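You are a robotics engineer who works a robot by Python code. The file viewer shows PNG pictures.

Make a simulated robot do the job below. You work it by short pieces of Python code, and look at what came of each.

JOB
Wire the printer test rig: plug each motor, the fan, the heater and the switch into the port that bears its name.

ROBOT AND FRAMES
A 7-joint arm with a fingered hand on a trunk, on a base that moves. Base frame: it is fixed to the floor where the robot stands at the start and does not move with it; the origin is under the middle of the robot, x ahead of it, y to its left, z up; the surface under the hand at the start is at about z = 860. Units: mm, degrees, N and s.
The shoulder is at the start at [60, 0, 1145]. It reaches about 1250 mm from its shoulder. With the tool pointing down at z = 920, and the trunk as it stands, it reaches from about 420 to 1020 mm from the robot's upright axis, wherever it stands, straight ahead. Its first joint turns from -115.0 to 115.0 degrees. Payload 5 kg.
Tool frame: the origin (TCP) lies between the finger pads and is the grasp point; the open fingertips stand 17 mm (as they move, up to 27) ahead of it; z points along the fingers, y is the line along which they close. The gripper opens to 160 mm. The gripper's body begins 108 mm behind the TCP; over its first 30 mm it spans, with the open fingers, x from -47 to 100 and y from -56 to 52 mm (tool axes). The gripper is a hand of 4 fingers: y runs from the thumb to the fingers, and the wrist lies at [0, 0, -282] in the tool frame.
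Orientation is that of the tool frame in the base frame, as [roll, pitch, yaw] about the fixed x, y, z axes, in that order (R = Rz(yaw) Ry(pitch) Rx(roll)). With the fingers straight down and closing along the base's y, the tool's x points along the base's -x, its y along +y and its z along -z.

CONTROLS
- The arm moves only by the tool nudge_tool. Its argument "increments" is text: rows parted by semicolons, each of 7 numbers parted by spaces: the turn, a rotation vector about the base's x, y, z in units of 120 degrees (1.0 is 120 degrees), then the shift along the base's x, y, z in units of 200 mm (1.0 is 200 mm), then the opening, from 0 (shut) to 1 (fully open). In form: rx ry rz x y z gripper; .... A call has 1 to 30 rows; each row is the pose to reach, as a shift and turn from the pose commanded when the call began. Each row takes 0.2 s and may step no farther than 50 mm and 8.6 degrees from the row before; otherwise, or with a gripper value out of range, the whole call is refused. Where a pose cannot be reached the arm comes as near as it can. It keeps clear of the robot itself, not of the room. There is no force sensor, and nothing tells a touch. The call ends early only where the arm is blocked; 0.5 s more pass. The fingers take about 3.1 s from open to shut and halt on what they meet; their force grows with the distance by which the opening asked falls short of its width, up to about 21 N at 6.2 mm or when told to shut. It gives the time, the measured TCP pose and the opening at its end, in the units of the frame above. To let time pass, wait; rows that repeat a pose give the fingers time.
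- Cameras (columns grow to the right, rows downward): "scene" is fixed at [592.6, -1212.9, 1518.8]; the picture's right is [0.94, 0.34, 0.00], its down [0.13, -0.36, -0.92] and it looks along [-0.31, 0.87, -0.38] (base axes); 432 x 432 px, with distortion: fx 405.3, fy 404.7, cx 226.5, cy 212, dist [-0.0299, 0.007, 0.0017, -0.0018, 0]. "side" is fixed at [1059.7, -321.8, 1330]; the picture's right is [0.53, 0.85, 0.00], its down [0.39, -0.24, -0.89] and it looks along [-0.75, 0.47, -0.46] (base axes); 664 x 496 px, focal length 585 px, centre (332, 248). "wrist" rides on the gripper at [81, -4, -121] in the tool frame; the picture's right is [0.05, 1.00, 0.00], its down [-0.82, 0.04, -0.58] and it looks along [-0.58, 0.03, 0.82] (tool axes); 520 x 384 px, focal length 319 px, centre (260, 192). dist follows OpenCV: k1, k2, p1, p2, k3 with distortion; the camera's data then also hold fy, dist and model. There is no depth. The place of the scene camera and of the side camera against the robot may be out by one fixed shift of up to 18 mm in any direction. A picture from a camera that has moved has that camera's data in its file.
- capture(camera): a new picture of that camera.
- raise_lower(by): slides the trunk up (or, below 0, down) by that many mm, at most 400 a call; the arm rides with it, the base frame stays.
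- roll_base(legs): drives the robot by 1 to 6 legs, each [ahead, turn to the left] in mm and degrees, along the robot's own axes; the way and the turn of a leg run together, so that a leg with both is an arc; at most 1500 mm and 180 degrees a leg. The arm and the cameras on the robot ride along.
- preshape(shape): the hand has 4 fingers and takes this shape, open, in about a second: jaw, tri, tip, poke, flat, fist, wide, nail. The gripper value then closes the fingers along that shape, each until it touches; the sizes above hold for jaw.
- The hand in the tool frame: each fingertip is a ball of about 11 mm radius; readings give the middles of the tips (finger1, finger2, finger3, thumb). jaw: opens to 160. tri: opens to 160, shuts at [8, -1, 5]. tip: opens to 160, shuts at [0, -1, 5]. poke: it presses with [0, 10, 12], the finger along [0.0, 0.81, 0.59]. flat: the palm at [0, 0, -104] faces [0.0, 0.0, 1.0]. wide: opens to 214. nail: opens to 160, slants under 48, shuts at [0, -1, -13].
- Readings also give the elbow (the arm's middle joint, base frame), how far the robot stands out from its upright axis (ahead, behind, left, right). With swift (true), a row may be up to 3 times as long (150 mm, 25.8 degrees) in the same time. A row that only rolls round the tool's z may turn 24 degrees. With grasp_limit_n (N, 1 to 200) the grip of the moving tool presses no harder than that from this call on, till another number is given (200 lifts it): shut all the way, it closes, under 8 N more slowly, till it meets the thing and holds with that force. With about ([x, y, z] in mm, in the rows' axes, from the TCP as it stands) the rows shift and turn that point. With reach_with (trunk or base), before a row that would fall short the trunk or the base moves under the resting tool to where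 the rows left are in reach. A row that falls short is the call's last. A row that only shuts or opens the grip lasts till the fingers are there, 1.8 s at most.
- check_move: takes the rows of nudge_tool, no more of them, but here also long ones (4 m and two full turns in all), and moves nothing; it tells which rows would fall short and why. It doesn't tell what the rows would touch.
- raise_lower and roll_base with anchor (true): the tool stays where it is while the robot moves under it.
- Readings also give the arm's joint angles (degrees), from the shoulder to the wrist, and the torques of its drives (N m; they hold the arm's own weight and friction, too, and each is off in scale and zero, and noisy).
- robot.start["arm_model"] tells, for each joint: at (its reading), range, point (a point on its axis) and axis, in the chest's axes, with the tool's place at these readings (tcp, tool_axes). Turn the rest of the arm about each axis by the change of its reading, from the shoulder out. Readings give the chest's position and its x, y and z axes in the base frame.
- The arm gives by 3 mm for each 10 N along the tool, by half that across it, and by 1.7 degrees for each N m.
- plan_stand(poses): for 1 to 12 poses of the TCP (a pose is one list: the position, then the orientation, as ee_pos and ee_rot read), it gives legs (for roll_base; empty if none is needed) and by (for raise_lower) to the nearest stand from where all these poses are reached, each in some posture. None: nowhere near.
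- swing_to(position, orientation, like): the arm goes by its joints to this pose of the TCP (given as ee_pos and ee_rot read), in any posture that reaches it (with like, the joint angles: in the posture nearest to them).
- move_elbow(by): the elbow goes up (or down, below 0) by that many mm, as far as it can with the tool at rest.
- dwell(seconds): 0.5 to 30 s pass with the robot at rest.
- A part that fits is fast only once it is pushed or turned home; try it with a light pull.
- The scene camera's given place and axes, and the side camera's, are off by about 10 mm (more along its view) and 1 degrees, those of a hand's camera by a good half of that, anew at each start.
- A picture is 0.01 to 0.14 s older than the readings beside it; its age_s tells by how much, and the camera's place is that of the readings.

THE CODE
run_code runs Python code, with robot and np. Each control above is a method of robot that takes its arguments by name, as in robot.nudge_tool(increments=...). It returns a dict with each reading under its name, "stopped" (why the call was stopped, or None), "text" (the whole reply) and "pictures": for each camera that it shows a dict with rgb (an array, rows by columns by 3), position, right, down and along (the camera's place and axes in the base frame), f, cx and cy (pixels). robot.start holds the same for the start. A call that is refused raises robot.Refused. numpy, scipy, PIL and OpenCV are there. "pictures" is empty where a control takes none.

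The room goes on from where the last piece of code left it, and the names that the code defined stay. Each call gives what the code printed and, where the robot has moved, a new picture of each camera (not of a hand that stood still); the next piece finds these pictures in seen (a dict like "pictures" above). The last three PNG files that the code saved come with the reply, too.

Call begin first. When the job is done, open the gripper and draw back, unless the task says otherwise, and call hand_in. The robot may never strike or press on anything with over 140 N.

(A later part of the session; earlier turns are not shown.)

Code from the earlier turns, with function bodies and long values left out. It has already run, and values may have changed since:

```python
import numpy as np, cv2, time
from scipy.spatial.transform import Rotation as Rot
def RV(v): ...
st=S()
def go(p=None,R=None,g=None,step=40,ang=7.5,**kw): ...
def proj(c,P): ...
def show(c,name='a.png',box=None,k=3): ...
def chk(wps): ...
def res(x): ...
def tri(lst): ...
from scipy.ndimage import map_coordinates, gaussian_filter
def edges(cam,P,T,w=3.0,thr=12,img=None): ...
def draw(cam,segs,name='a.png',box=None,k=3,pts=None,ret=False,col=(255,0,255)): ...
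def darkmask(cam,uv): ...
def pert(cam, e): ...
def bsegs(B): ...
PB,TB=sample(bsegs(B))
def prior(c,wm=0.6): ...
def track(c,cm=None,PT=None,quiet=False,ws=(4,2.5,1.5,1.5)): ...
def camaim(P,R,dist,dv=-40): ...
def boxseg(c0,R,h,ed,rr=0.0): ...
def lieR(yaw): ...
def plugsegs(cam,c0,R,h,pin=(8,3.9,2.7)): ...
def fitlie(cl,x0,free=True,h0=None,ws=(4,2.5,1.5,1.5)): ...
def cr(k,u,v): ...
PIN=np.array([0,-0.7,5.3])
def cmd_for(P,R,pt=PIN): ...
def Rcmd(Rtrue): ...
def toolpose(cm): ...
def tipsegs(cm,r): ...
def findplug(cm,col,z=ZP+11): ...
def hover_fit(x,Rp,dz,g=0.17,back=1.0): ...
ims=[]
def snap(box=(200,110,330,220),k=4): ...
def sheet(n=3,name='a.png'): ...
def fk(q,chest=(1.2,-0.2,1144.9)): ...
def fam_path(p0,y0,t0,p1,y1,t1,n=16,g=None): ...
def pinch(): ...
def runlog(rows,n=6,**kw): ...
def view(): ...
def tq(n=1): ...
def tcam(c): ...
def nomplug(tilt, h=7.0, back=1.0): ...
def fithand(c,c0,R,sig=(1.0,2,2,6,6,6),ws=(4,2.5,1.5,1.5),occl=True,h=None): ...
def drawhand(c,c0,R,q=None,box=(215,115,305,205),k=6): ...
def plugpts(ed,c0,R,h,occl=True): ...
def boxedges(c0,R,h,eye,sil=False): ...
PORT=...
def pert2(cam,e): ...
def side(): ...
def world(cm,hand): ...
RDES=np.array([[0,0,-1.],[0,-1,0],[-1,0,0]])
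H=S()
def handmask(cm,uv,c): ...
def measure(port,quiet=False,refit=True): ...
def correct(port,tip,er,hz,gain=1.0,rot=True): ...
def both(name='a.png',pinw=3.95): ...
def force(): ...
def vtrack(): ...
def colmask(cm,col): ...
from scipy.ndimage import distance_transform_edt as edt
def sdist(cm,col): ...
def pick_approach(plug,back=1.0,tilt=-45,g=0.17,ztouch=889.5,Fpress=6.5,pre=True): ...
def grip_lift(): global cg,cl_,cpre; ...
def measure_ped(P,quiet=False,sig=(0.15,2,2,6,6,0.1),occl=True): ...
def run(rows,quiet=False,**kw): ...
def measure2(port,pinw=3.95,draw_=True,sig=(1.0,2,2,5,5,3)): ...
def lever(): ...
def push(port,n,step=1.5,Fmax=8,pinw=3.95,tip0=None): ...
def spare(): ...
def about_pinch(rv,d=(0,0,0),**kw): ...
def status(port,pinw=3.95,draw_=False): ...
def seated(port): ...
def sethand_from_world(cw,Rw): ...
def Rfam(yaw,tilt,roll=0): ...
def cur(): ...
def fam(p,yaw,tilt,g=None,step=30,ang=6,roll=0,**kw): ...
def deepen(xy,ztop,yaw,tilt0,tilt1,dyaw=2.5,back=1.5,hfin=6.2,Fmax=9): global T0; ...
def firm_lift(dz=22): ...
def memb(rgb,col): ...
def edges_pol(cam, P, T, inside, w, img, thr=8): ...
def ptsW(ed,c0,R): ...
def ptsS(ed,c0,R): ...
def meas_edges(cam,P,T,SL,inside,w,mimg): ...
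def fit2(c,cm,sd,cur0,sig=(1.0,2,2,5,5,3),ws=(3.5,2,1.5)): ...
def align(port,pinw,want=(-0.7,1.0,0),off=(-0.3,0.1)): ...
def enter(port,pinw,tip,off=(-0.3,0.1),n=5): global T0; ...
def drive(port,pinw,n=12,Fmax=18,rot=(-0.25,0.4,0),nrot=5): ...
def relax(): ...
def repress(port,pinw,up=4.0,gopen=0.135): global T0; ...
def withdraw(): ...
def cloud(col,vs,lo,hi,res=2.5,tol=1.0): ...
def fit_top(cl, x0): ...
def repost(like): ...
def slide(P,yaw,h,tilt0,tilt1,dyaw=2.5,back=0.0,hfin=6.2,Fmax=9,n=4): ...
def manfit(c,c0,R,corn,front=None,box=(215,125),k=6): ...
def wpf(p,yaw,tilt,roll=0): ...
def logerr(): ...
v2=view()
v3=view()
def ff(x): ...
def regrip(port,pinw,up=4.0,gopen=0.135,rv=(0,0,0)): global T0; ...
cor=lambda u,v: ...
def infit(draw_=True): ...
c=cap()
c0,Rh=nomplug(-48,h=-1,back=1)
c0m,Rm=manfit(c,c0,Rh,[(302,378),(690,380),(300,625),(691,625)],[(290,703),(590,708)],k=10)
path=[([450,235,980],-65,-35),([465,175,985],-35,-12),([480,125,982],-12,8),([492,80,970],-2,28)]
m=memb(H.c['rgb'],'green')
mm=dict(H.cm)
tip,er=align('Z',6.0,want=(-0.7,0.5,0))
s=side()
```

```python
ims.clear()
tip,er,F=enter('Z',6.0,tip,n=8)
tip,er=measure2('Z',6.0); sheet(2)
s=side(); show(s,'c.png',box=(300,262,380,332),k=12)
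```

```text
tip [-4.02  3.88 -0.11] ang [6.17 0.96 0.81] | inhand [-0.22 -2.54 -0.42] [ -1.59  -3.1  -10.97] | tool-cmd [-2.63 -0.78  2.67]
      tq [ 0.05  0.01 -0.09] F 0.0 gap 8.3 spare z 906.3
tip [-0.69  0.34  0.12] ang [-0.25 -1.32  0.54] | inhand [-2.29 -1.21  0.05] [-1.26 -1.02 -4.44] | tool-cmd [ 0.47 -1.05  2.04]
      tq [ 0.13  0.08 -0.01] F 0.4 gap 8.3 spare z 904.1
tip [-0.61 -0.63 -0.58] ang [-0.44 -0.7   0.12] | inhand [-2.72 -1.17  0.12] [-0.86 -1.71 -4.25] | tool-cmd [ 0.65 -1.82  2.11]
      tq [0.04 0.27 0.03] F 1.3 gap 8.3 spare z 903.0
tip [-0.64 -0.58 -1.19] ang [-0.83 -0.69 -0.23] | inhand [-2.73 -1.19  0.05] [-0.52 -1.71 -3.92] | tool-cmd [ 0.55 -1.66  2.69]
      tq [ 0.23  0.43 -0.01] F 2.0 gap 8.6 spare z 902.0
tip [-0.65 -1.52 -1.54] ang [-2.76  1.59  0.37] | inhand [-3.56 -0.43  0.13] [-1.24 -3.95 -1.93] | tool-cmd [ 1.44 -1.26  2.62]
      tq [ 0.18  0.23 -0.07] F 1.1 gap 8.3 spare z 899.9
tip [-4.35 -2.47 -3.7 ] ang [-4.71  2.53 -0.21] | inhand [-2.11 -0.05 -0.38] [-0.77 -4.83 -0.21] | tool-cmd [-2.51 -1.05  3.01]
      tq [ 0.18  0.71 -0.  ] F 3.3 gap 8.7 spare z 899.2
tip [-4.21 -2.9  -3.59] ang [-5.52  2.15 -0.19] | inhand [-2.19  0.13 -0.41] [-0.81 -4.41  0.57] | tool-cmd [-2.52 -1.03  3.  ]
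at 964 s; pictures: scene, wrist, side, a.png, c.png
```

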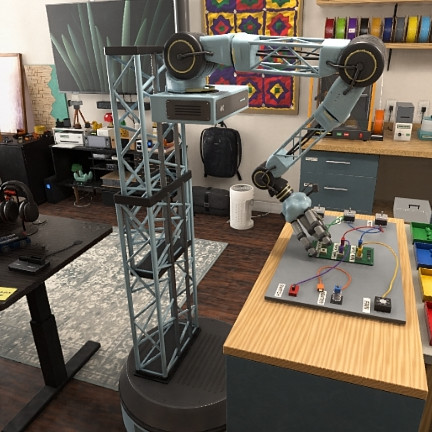

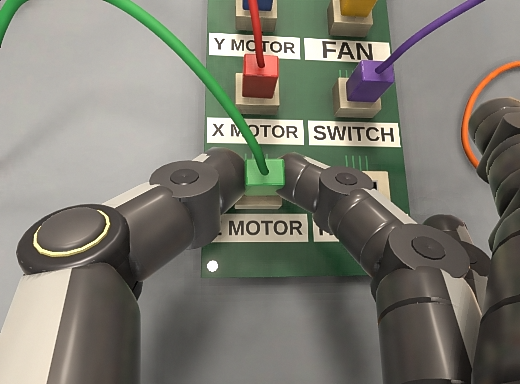

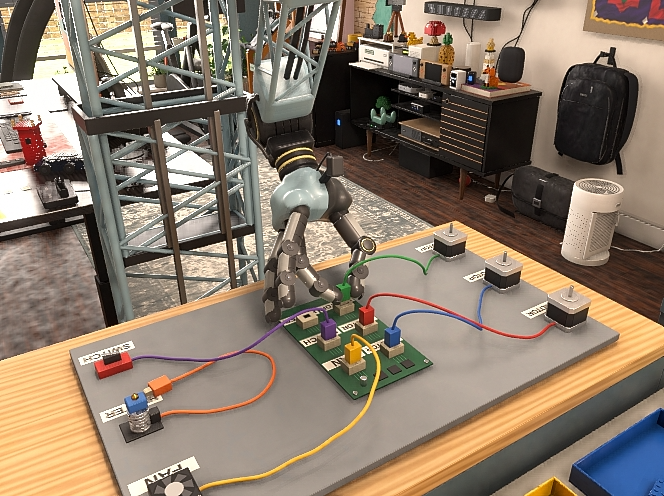

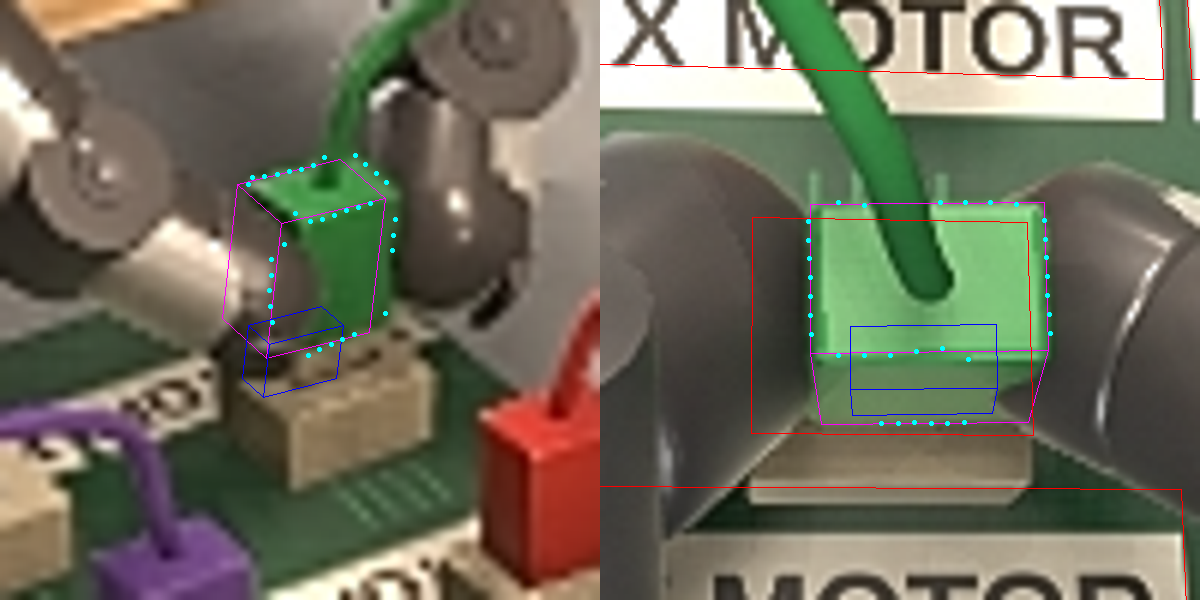

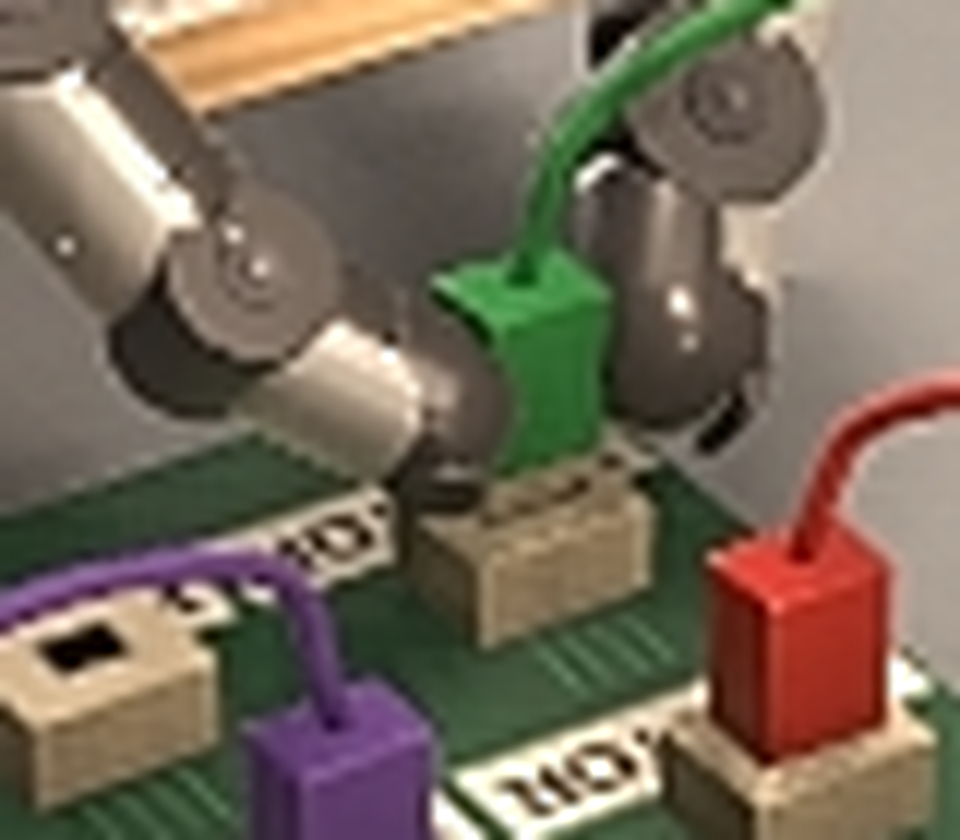

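```python
_track0=track
def track(c,cm=None,PT=None,quiet=False,ws=(4,2.5,1.5,1.5)):
    cm0=cm or prior(c); best=None
    for d in ((0,0,0),(1.2,-0.6,1.6),(2.8,-0.6,1.6),(1.2,-2.2,1.6),(-1,0,1)):
        c1=dict(cm0); c1['position']=cm0['position']+np.array(d); c2=_track0(c,cm=c1,PT=PT,quiet=True,ws=ws)
        q,n,ok=edges(c2,PB,TB,1.5,thr=30); ok&=~darkmask(c2,q); res=abs(((proj(c2,PB)-q)*n).sum(1)); sc=(ok&(res<0.5)).sum()
        if best is None or sc>best[0]: best=(sc,c2)
    if not quiet: print('track inliers',best[0])
    return best[1]
ims.clear(); H.cur=(H.ref[0]+H.ref[1]@np.array([-3.5,-0.5,0.1]),H.ref[1]@RV([-1,-4,-2]))
tip,er=measure2('Z',6.0); tip,er=measure2('Z',6.0); sheet(2)
```

```text
tip [-0.52 -1.66 -1.55] ang [-3.3   1.66  0.56] | inhand [-4.02 -0.27  0.01] [-1.48 -3.93 -1.46] | tool-cmd [ 1.49 -1.1   3.34]
tip [-0.53 -1.67 -1.6 ] ang [-3.32  1.71  0.56] | inhand [-4.   -0.25  0.02] [-1.49 -3.97 -1.47] | tool-cmd [ 1.5  -1.08  3.31]
at 965 s; pictures: scene, wrist, side, a.png
```

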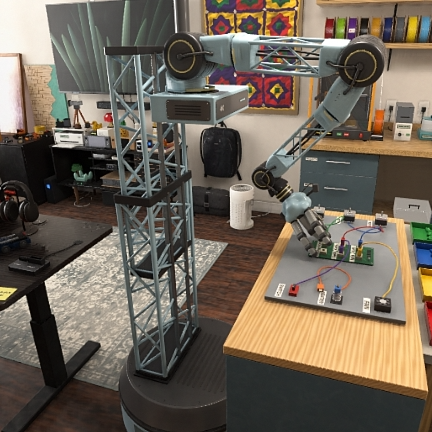

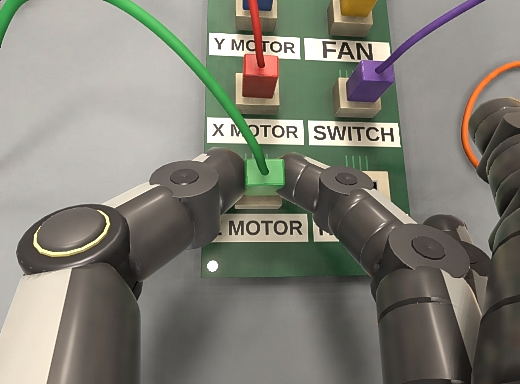

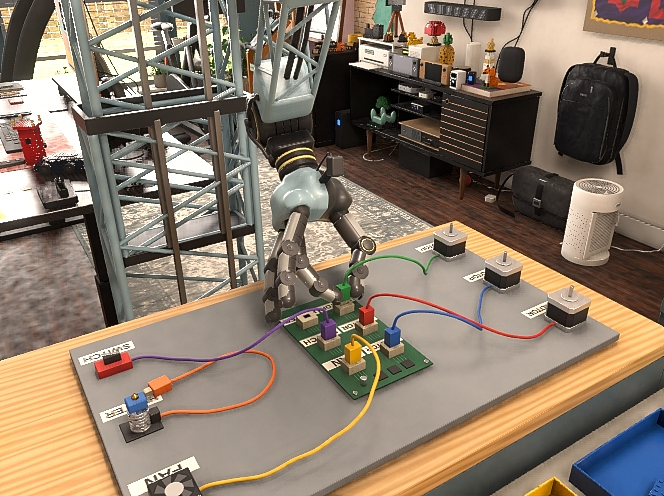

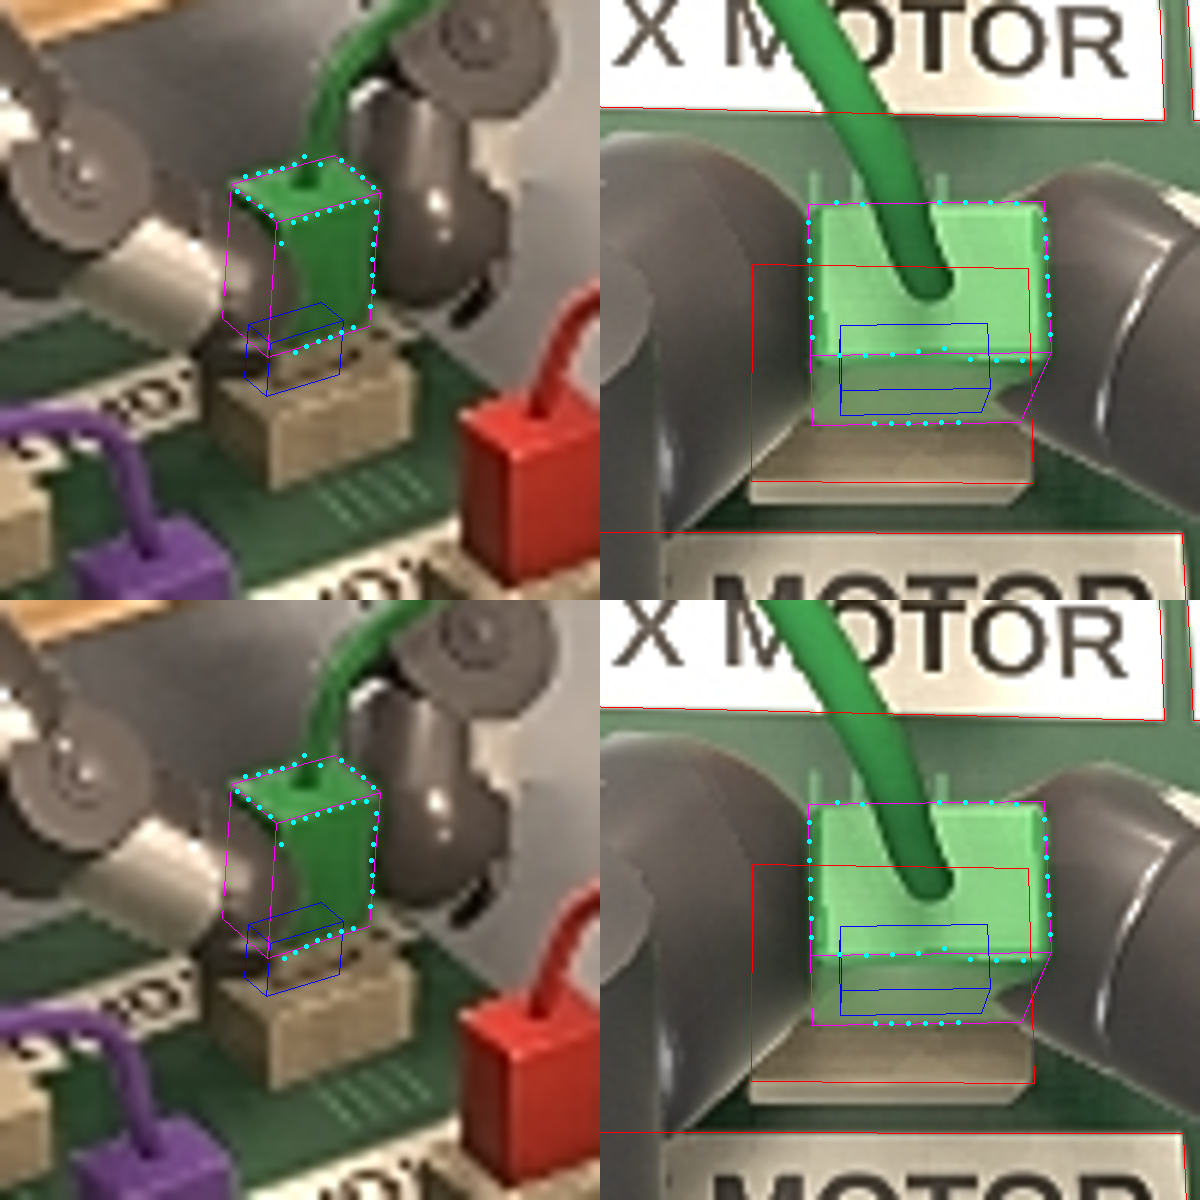

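```python
ims.clear()
go(g=0.03,grasp_limit_n=20,quiet=True); tip,er,F=status('Z',6.0)
for k in range(7):
    cen=H.cw-PORT['Z']; dx=-np.clip((cen[0]+0.3)*0.4,-0.4,0.4); dy=-np.clip((cen[1]+0.1)*0.4,-0.4,0.4)
    about_pinch([0,0,0],[dx,dy,-1.3]); tip,er,F=status('Z',6.0)
    if F>13 or (tip-PORT['Z'])[2]<-7.6 or st.last['finger_gap']<5: break
tip,er=measure2('Z',6.0); sheet(2); print(spare())
s=side(); show(s,'c.png',box=(240,240,400,350),k=7)
```

```text
tip [-0.57 -1.82 -1.56] ang [-3.46  1.52  0.52] | inhand [-4.18 -0.16  0.16] [-1.43 -3.8  -1.26] | tool-cmd [ 1.55 -1.11  3.17]
      tq [ 0.26  0.75 -0.06] F 3.5 gap 8.6 spare z 896.6
tip [-0.64 -1.84 -1.73] ang [-3.94  0.04  0.45] | inhand [-4.52 -0.14  0.07] [-1.31 -2.49 -0.8 ] | tool-cmd [ 1.   -1.2   3.93]
      tq [ 0.81  1.8  -0.1 ] F 8.5 gap 8.6 spare z 896.0
tip [-0.61 -1.22 -2.65] ang [-4.58  0.12  0.44] | inhand [-4.53 -0.1   0.05] [-1.33 -2.57 -0.26] | tool-cmd [ 0.9  -0.48  4.29]
      tq [ 0.33  2.1  -0.04] F 9.9 gap 8.6 spare z 895.2
tip [-0.52 -1.13 -3.4 ] ang [-3.33  0.75  0.31] | inhand [-4.62 -0.16  0.11] [-1.16 -3.2  -1.36] | tool-cmd [ 1.16 -0.73  4.78]
      tq [ 0.8   1.89 -0.06] F 8.9 gap 8.6 spare z 894.2
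tip [-0.45 -0.98 -3.81] ang [-3.37  0.75  0.22] | inhand [-4.81 -0.16  0.13] [-1.08 -3.24 -1.35] | tool-cmd [ 1.26 -0.53  5.48]
      tq [ 0.5   2.06 -0.11] F 9.7 gap 8.6 spare z 893.6
tip [-0.37 -1.28 -5.62] ang [-3.35  0.61  0.12] | inhand [-4.81 -0.21  0.15] [-0.97 -3.14 -1.42] | tool-cmd [ 1.36 -0.8   4.98]
      tq [ 0.94  2.28 -0.03] F 10.7 gap 8.7 spare z 891.9
tip [-0.45 -1.43 -5.77] ang [-3.53  0.62 -0.07] | inhand [-4.73 -0.23  0.16] [-0.78 -3.3  -1.26] | tool-cmd [ 1.34 -0.92  6.2 ]
      tq [ 1.45  3.33 -0.03] F 15.6 gap 9.1 spare z 891.8
tip [-0.44 -1.49 -5.75] ang [-3.59  0.56 -0.21] | inhand [-4.77 -0.22  0.17] [-0.63 -3.26 -1.18] | tool-cmd [ 1.33 -0.95  6.18]
[477.13 -58.56 891.74]
at 976 s; pictures: scene, wrist, side, a.png, c.png
```

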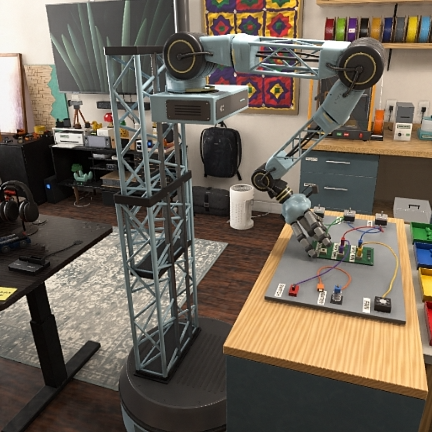

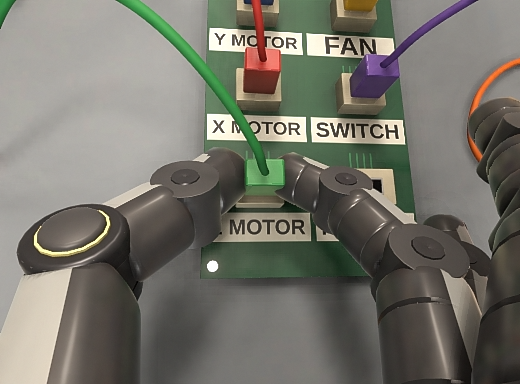

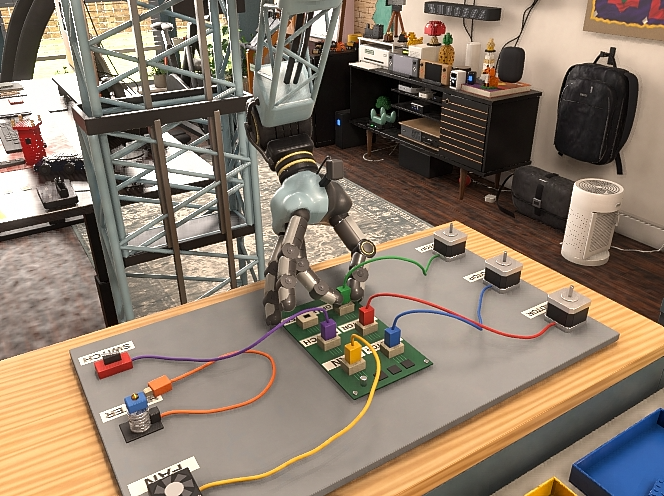

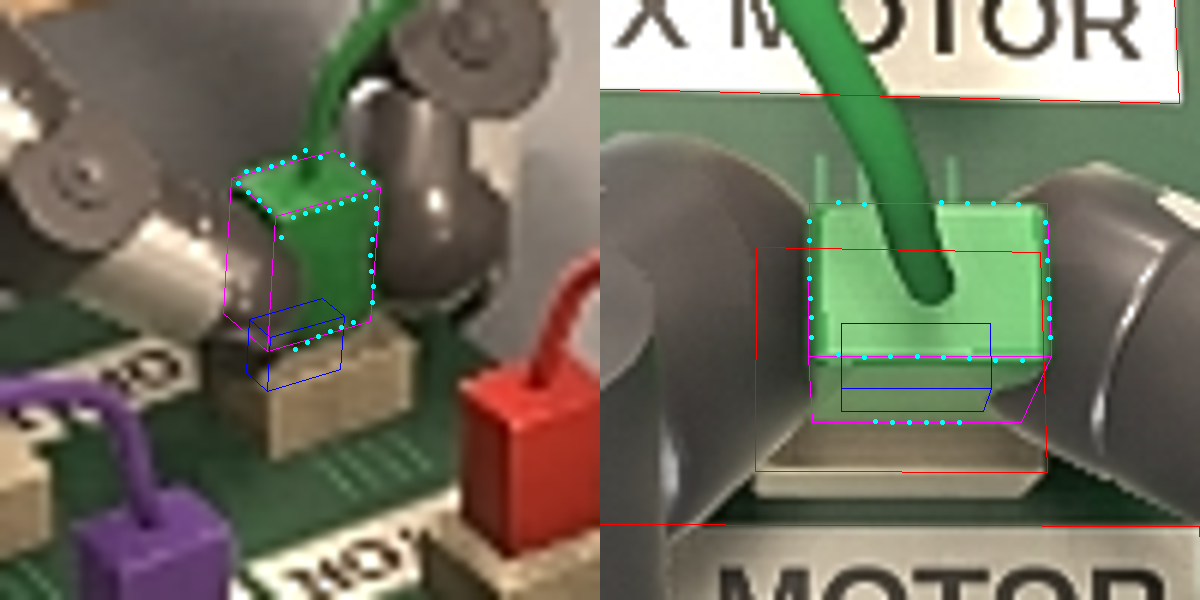

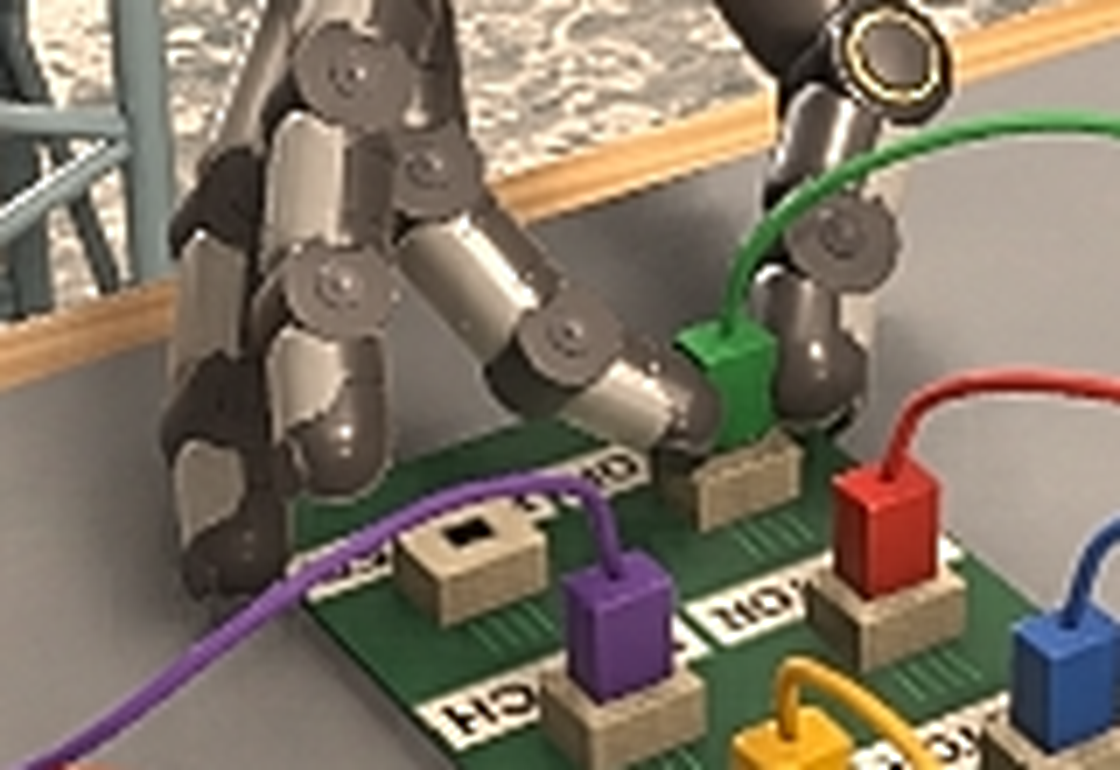

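```python
ims.clear()
def presshome(port,pinw,n=8,Fmax=13.5):
    for k in range(n):
        cen=H.cw-PORT[port]; dx=-np.clip((cen[0]+0.3)*0.5,-0.4,0.4); dy=-np.clip((cen[1]+0.1)*0.4,-0.3,0.3)
        about_pinch([0,0,0],[dx,dy,-1.4]); tip,er,F=status(port,pinw)
        if F>Fmax or st.last['finger_gap']<5: break
    return tip,er,F
tip,er,F=regrip('Z',6.0,up=3.5,rv=(0,0,0))
tip,er,F=presshome('Z',6.0)
tip,er=measure2('Z',6.0); sheet(2)
s=side(); show(s,'c.png',box=(240,240,400,350),k=7)
```

```text
tip [-0.37  0.51 -5.56] ang [ 0.32 -0.19  1.07] | inhand [-3.96 -0.9   0.05] [-1.81 -2.16 -5.09] | tool-cmd [ 1.   -0.88  2.3 ]
pinch rel plug [ 1.69  0.9  -1.45]
tip [-0.63 -0.06 -5.67] ang [-0.84  0.86  0.77] | inhand [ 1.85 -1.75 -0.78] [-1.61 -3.12 -3.87] | tool-cmd [ 1.71 -1.02  3.06]
pinch rel plug [0.61 0.53 4.37]
tip [-0.53 -2.27 -5.86] ang [-6.18  0.38 -0.89] | inhand [ 1.72 -1.25 -0.37] [-0.04 -2.69  1.48] | tool-cmd [ 2.09 -0.96  2.61]
      tq [ 0.1  -0.17  0.07] F -0.8 gap 12.3 spare z 904.5
tip [-0.66 -2.18 -5.79] ang [-5.87 -0.28 -0.55] | inhand [ 1.29 -1.17 -0.4 ] [-0.36 -2.08  1.16] | tool-cmd [ 1.67 -0.96  3.65]
      tq [ 0.21  0.96 -0.13] F 4.5 gap 12.3 spare z 898.2
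tip [-0.53 -1.93 -5.99] ang [-4.85 -0.18 -0.29] | inhand [ 1.23 -1.27 -0.33] [-0.56 -2.3   0.22] | tool-cmd [ 1.66 -1.22  4.82]
      tq [ 0.66  1.44 -0.08] F 6.8 gap 12.4 spare z 897.8
tip [-0.43 -2.33 -6.56] ang [-5.21  0.13 -0.41] | inhand [ 1.   -1.14 -0.23] [-0.48 -2.59  0.57] | tool-cmd [ 1.83 -1.46  5.41]
      tq [ 0.79  2.   -0.1 ] F 9.4 gap 12.4 spare z 897.0
tip [-0.49 -1.97 -7.49] ang [-5.07  0.22 -0.08] | inhand [ 1.08 -1.05 -0.25] [-0.82 -2.67  0.37] | tool-cmd [ 1.74 -1.24  5.95]
      tq [0.27 1.83 0.1 ] F 8.6 gap 12.3 spare z 896.2
tip [-0.79 -1.53 -8.11] ang [-4.06  1.39 -0.01] | inhand [ 0.82 -1.03 -0.02] [-0.96 -3.91 -0.67] | tool-cmd [ 2.01 -1.21  6.5 ]
      tq [0.25 2.62 0.03] F 12.3 gap 12.3 spare z 895.4
tip [-0.48 -1.55 -7.96] ang [-3.36  0.2  -0.14] | inhand [ 0.41 -0.94 -0.13] [-0.74 -2.85 -1.33] | tool-cmd [ 1.8  -1.45  7.66]
      tq [0.57 3.22 0.02] F 15.1 gap 12.3 spare z 895.1
tip [-0.45 -1.56 -8.  ] ang [-3.42  0.18 -0.03] | inhand [ 0.37 -1.07 -0.14] [-0.84 -2.85 -1.24] | tool-cmd [ 1.82 -1.57  7.59]
at 994 s; pictures: scene, wrist, side, a.png, c.png
```

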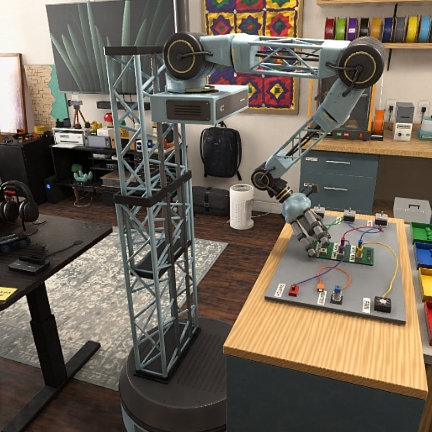

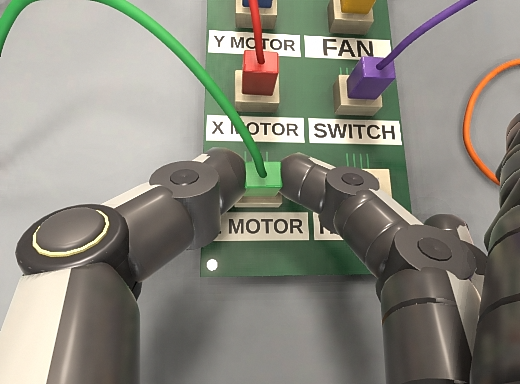

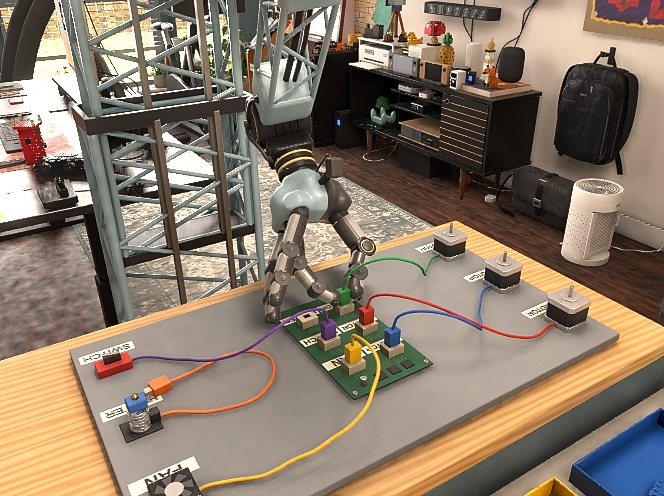

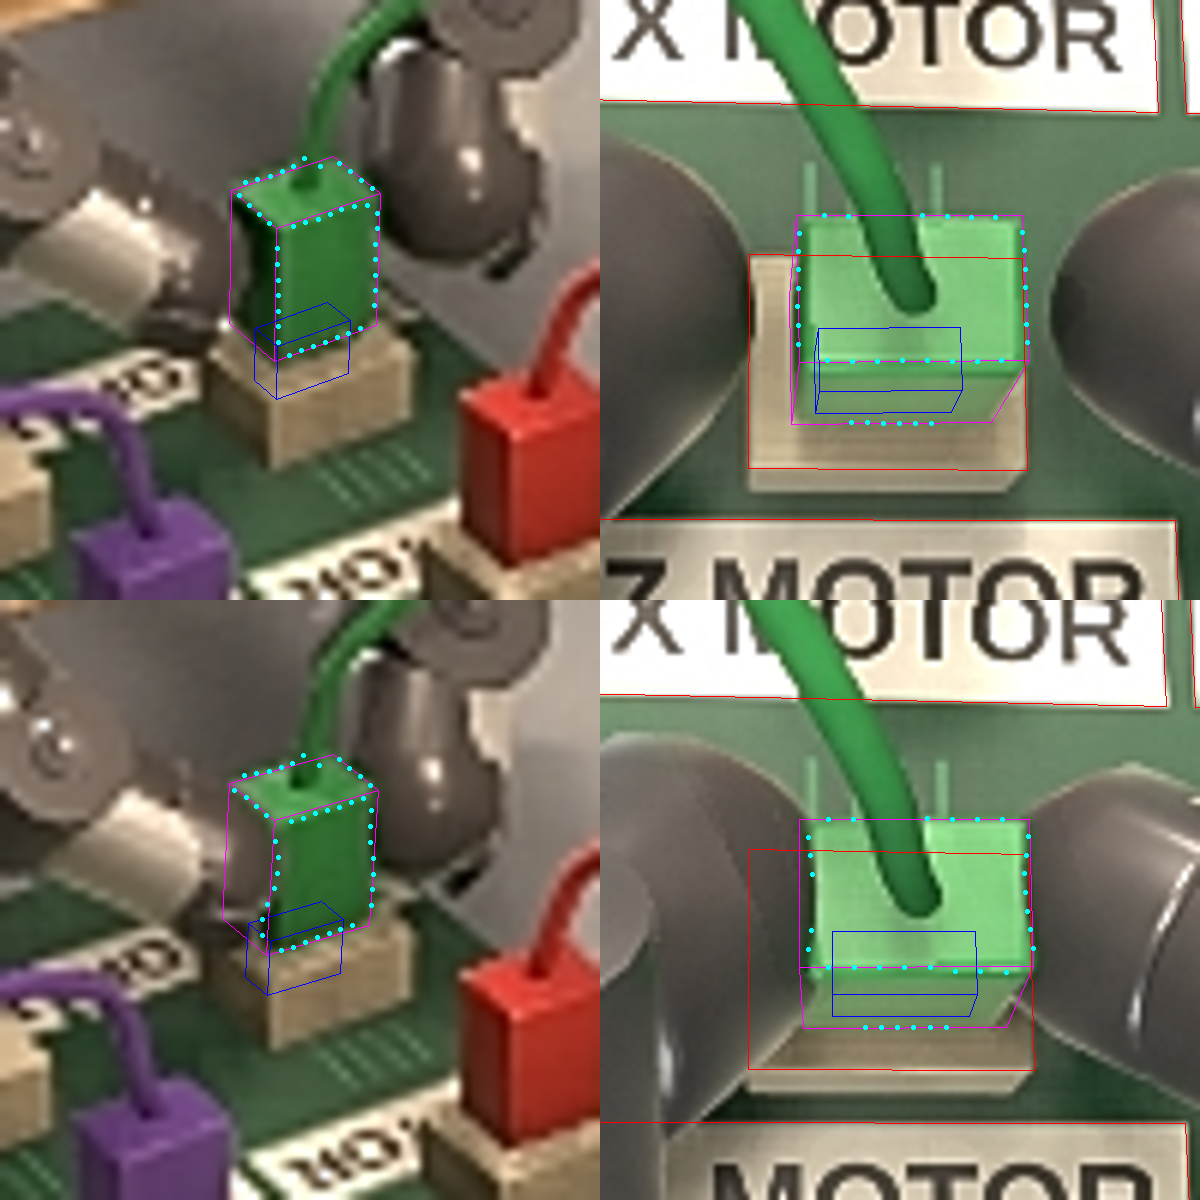

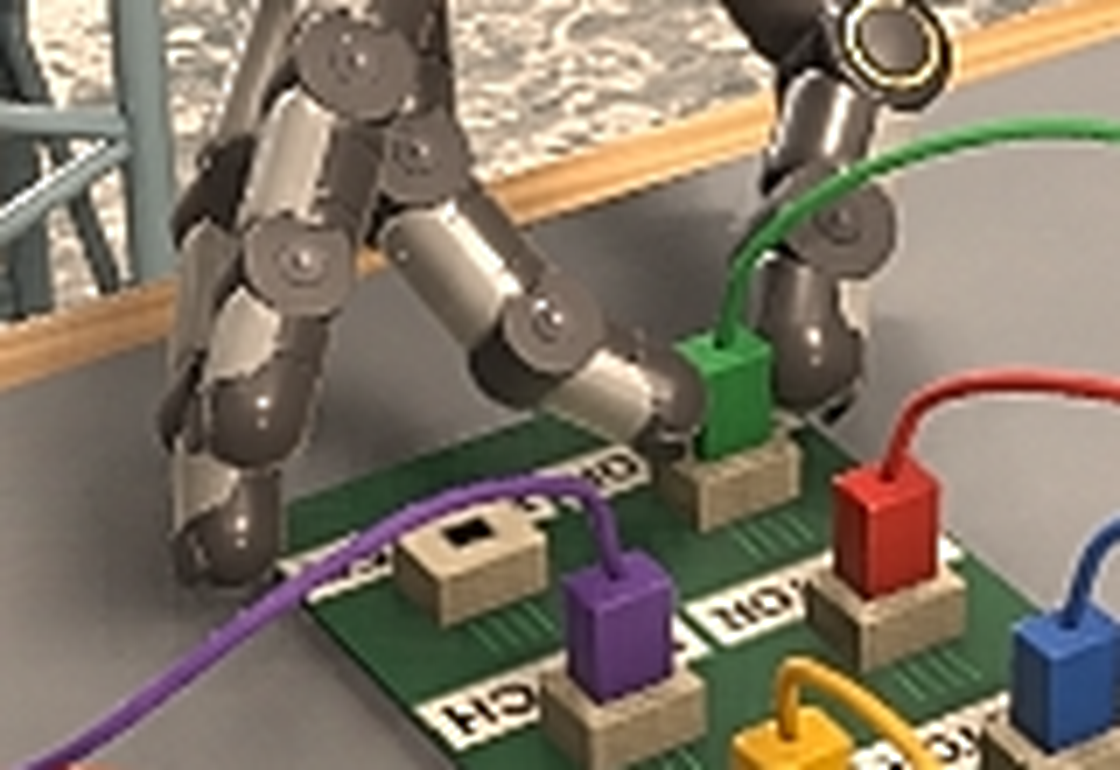

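```python
ims.clear()
cw0=np.r_[PORT['Z'][:2]+[-0.4,0],H.cw[2]]
relax(); go(g=0.135,quiet=True); robot.dwell(seconds=0.5)
sethand_from_world(cw0,RDES); tip,er=measure2('Z',6.0); sheet(2)
go(st.p+np.array([-14,0,18]),step=6,quiet=True)
r=fam([480,32,965],0,38,step=12,ang=3,quiet=True); print(r['joint angles'])
s=side(); show(s,'c.png',box=(90,230,480,450),k=3.5)
```

```text
tip [-0.48 -0.55 -7.84] ang [-1.01 -0.18  0.51] | inhand [ 2.14 -1.75 -1.12] [-1.31 -2.08 -3.71] | tool-cmd [ 0.64 -1.88  3.18]
[8.5, 74.5, 11.1, 144.7, 5.3, -77.1, 77.6]
at 1000 s; pictures: scene, wrist, side, a.png, c.png
```

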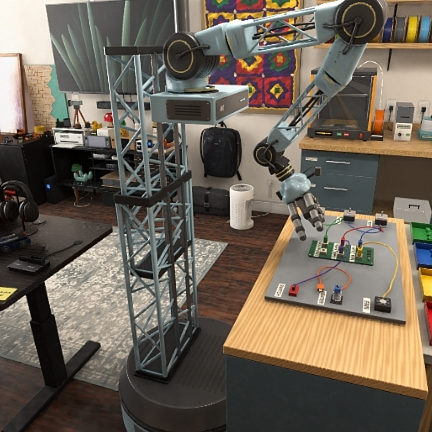

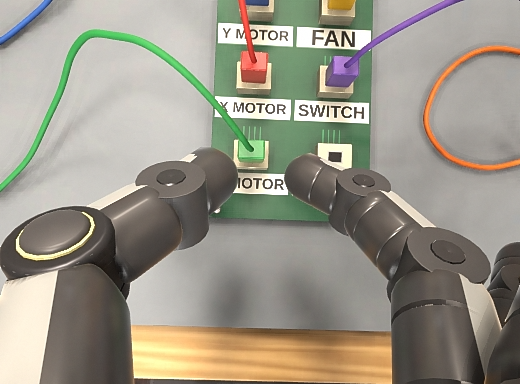

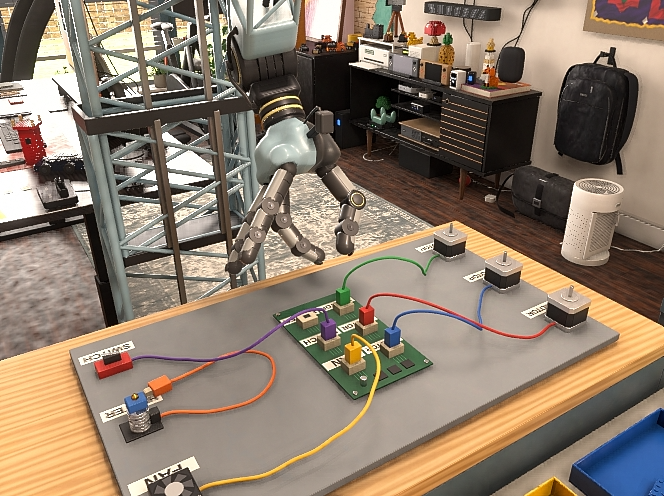

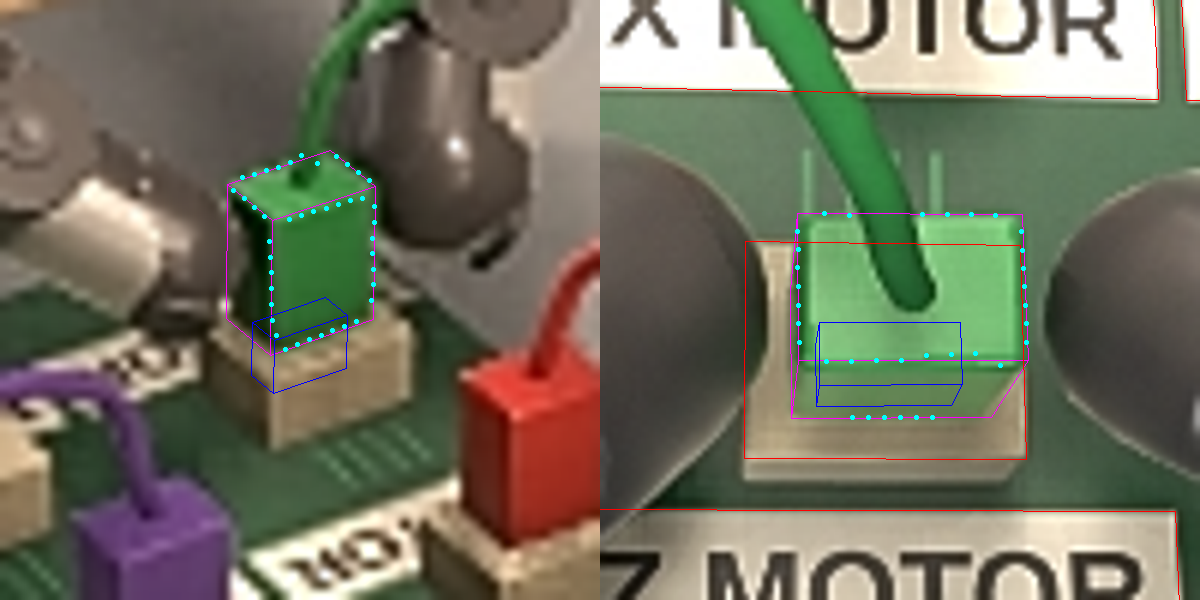

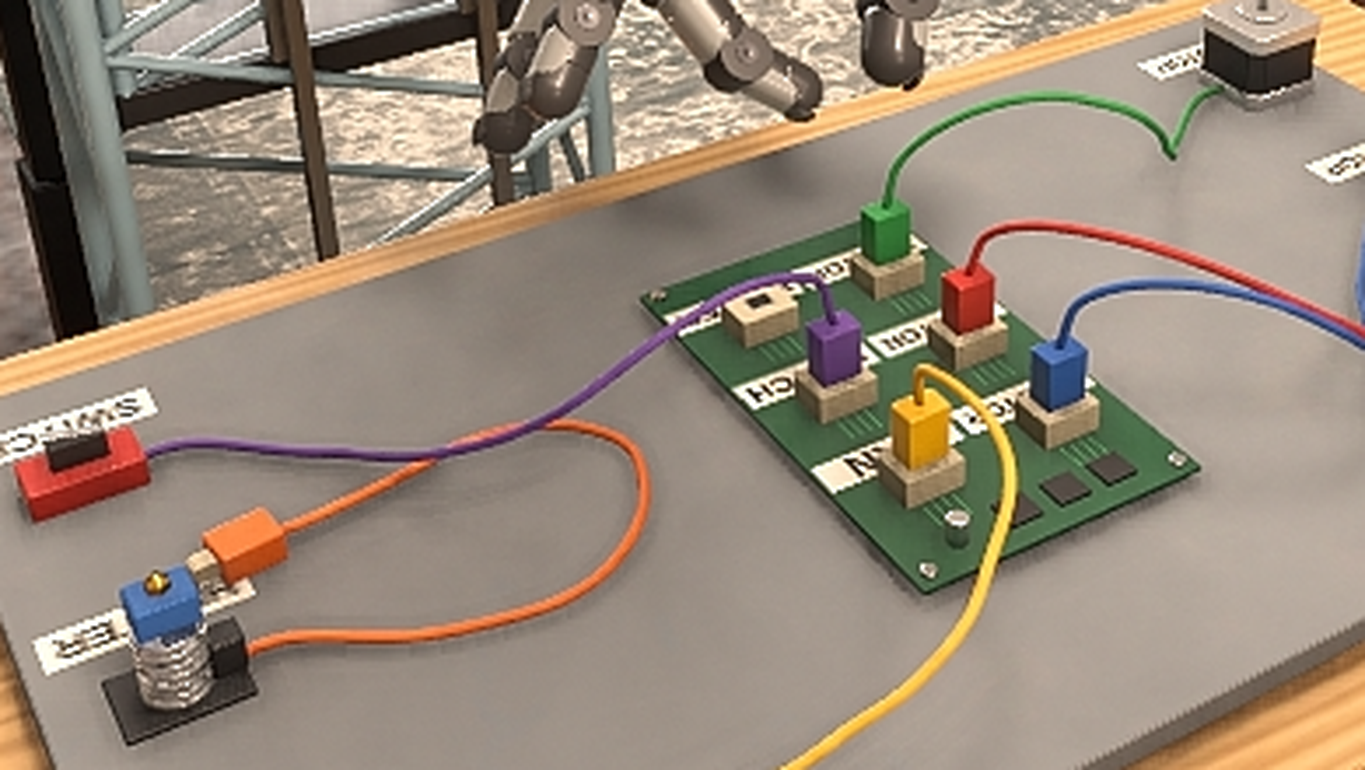

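```python
r=fam([500,10,990],0,22,g=0.2,step=15,ang=4,quiet=True)
r=fam([540,-70,1005],0,25,step=20,ang=4,quiet=True); w1=vtrack(); show(w1,'a.png',k=2)
r=fam([560,-150,995],0,12,step=20,ang=4,quiet=True); w2=view()
r=fam([545,-220,985],0,8,step=20,ang=4,quiet=True); w3=view(); show(w3,'b.png',k=2); print(r['joint angles'])
sd=side()
```

```text
track inliers 190
[30.6, 55.2, 4.4, 122.5, -5.5, -4.8, 67.1]
at 1007 s; pictures: scene, wrist, side, a.png, b.png
```

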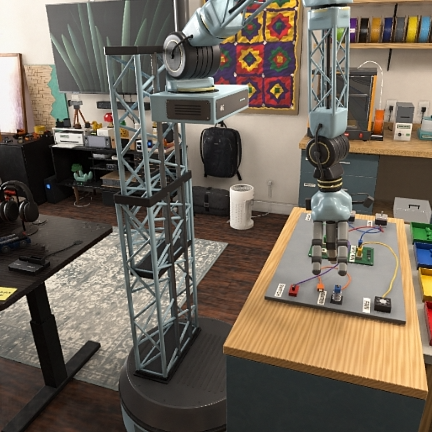

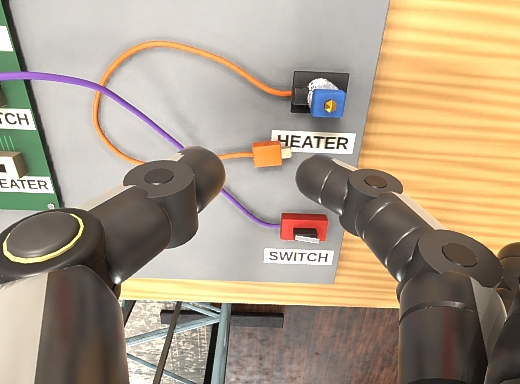

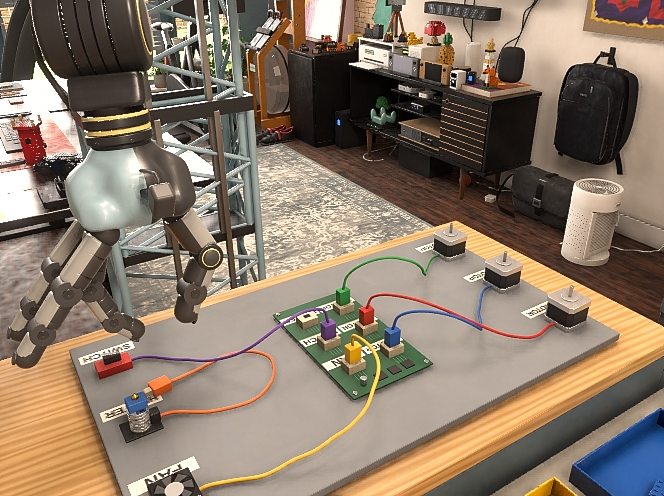

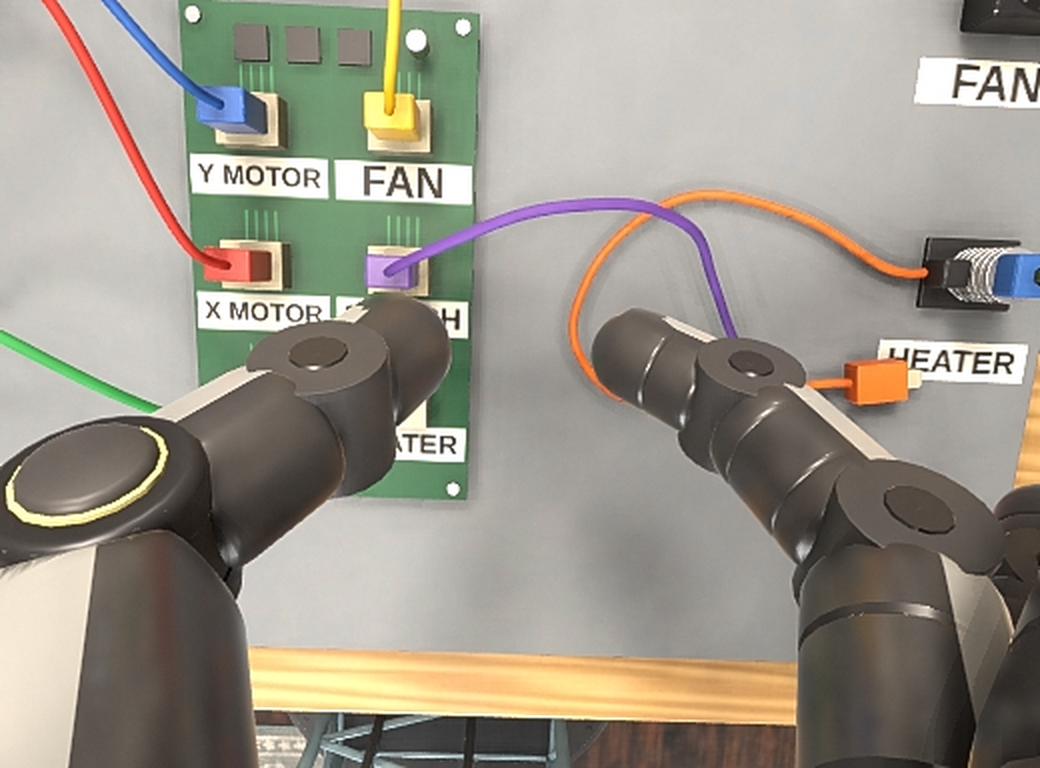

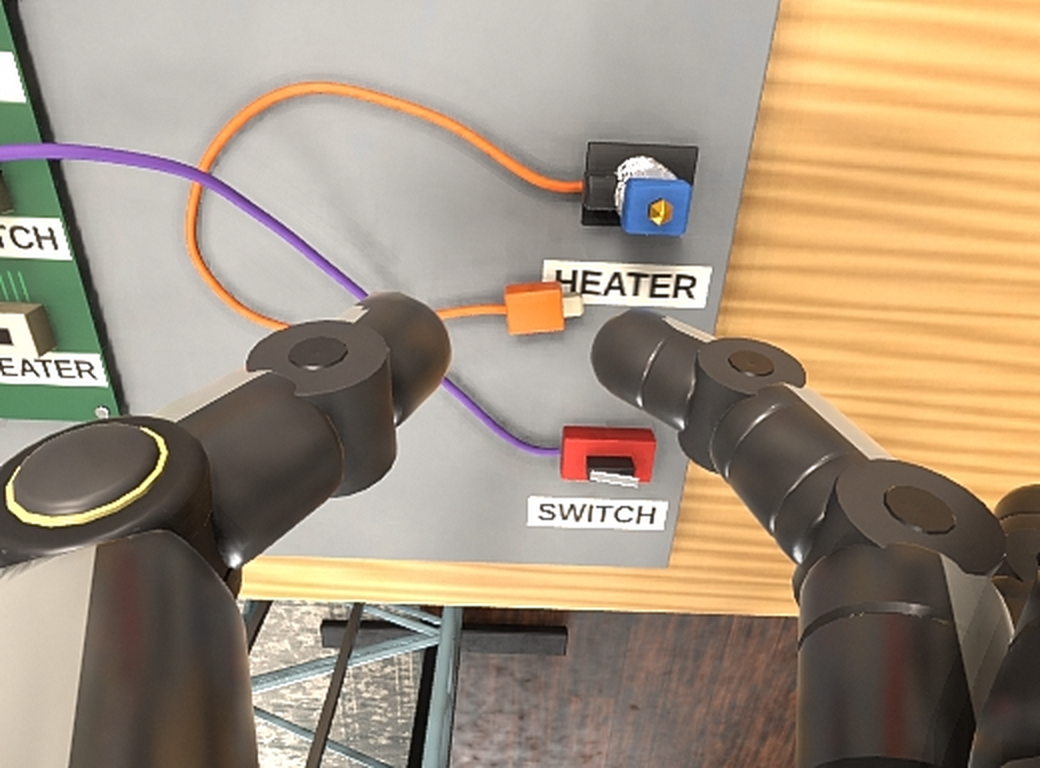

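```python
po=fit_top([w3],[517,-227,-85]); po2=fit_top([w2],[517,-227,-85]); print(po,po2)
def cm2(cm,col):
    m=memb(cm['rgb'],col); return m>30
P_=None
X,Y,Z=np.meshgrid(np.arange(440,620,2.),np.arange(-240,-10,2.),np.arange(878,970,2.),indexing='ij'); P_=np.stack([X.ravel(),Y.ravel(),Z.ravel()],1)
for c_ in (sd,w2):
    D_=edt(~(memb(c_['rgb'],'purple')>28)); uv=proj(c_,P_)-.5; P_=P_[map_coordinates(D_,uv.T[::-1],order=1,mode='constant',cval=9)<0.8]
for y in range(-230,-10,15):
    m=abs(P_[:,1]-y)<3
    if m.any(): print(y,np.median(P_[m],0),P_[m].std(0).round(0))
NOZ2=tri([(v2,320+268/8,80+222/8),(v3,240+(728-480)/8,65+292/8),(w3,661/2,213/2),(sd,105+(1192-960)/8,380+103/8)]); print(NOZ2)
show(w2,'a.png',k=2)
```

```text
[ 517.11 -227.91  882.6   -82.28] [ 518.38 -229.59  882.6   -94.2 ]
-230 [ 454. -230.  888.] [59.  2. 39.]
-215 [ 460. -214.  884.] [2. 1. 2.]
-200 [ 474. -200.  886.] [3. 2. 2.]
-185 [ 492. -185.  890.] [3. 1. 2.]
-170 [ 516. -170.  898.] [4. 2. 2.]
-155 [ 536. -154.  908.] [3. 1. 3.]
-140 [ 558. -140.  924.] [3. 2. 3.]
-125 [ 576. -126.  944.] [2. 1. 3.]
-110 [ 580. -110.  954.] [2. 2. 3.]
-95 [580. -94. 960.] [1. 1. 2.]
-80 [578. -80. 962.] [1. 2. 2.]
-65 [574. -66. 960.] [2. 1. 2.]
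-50 [568. -50. 954.] [4. 2. 3.]
-35 [564. -34. 928.] [ 2.  1. 11.]
-20 [556. -20. 908.] [5. 2. 9.]
[ 564.49 -261.47  926.63]
at 1007 s; pictures: a.png
```

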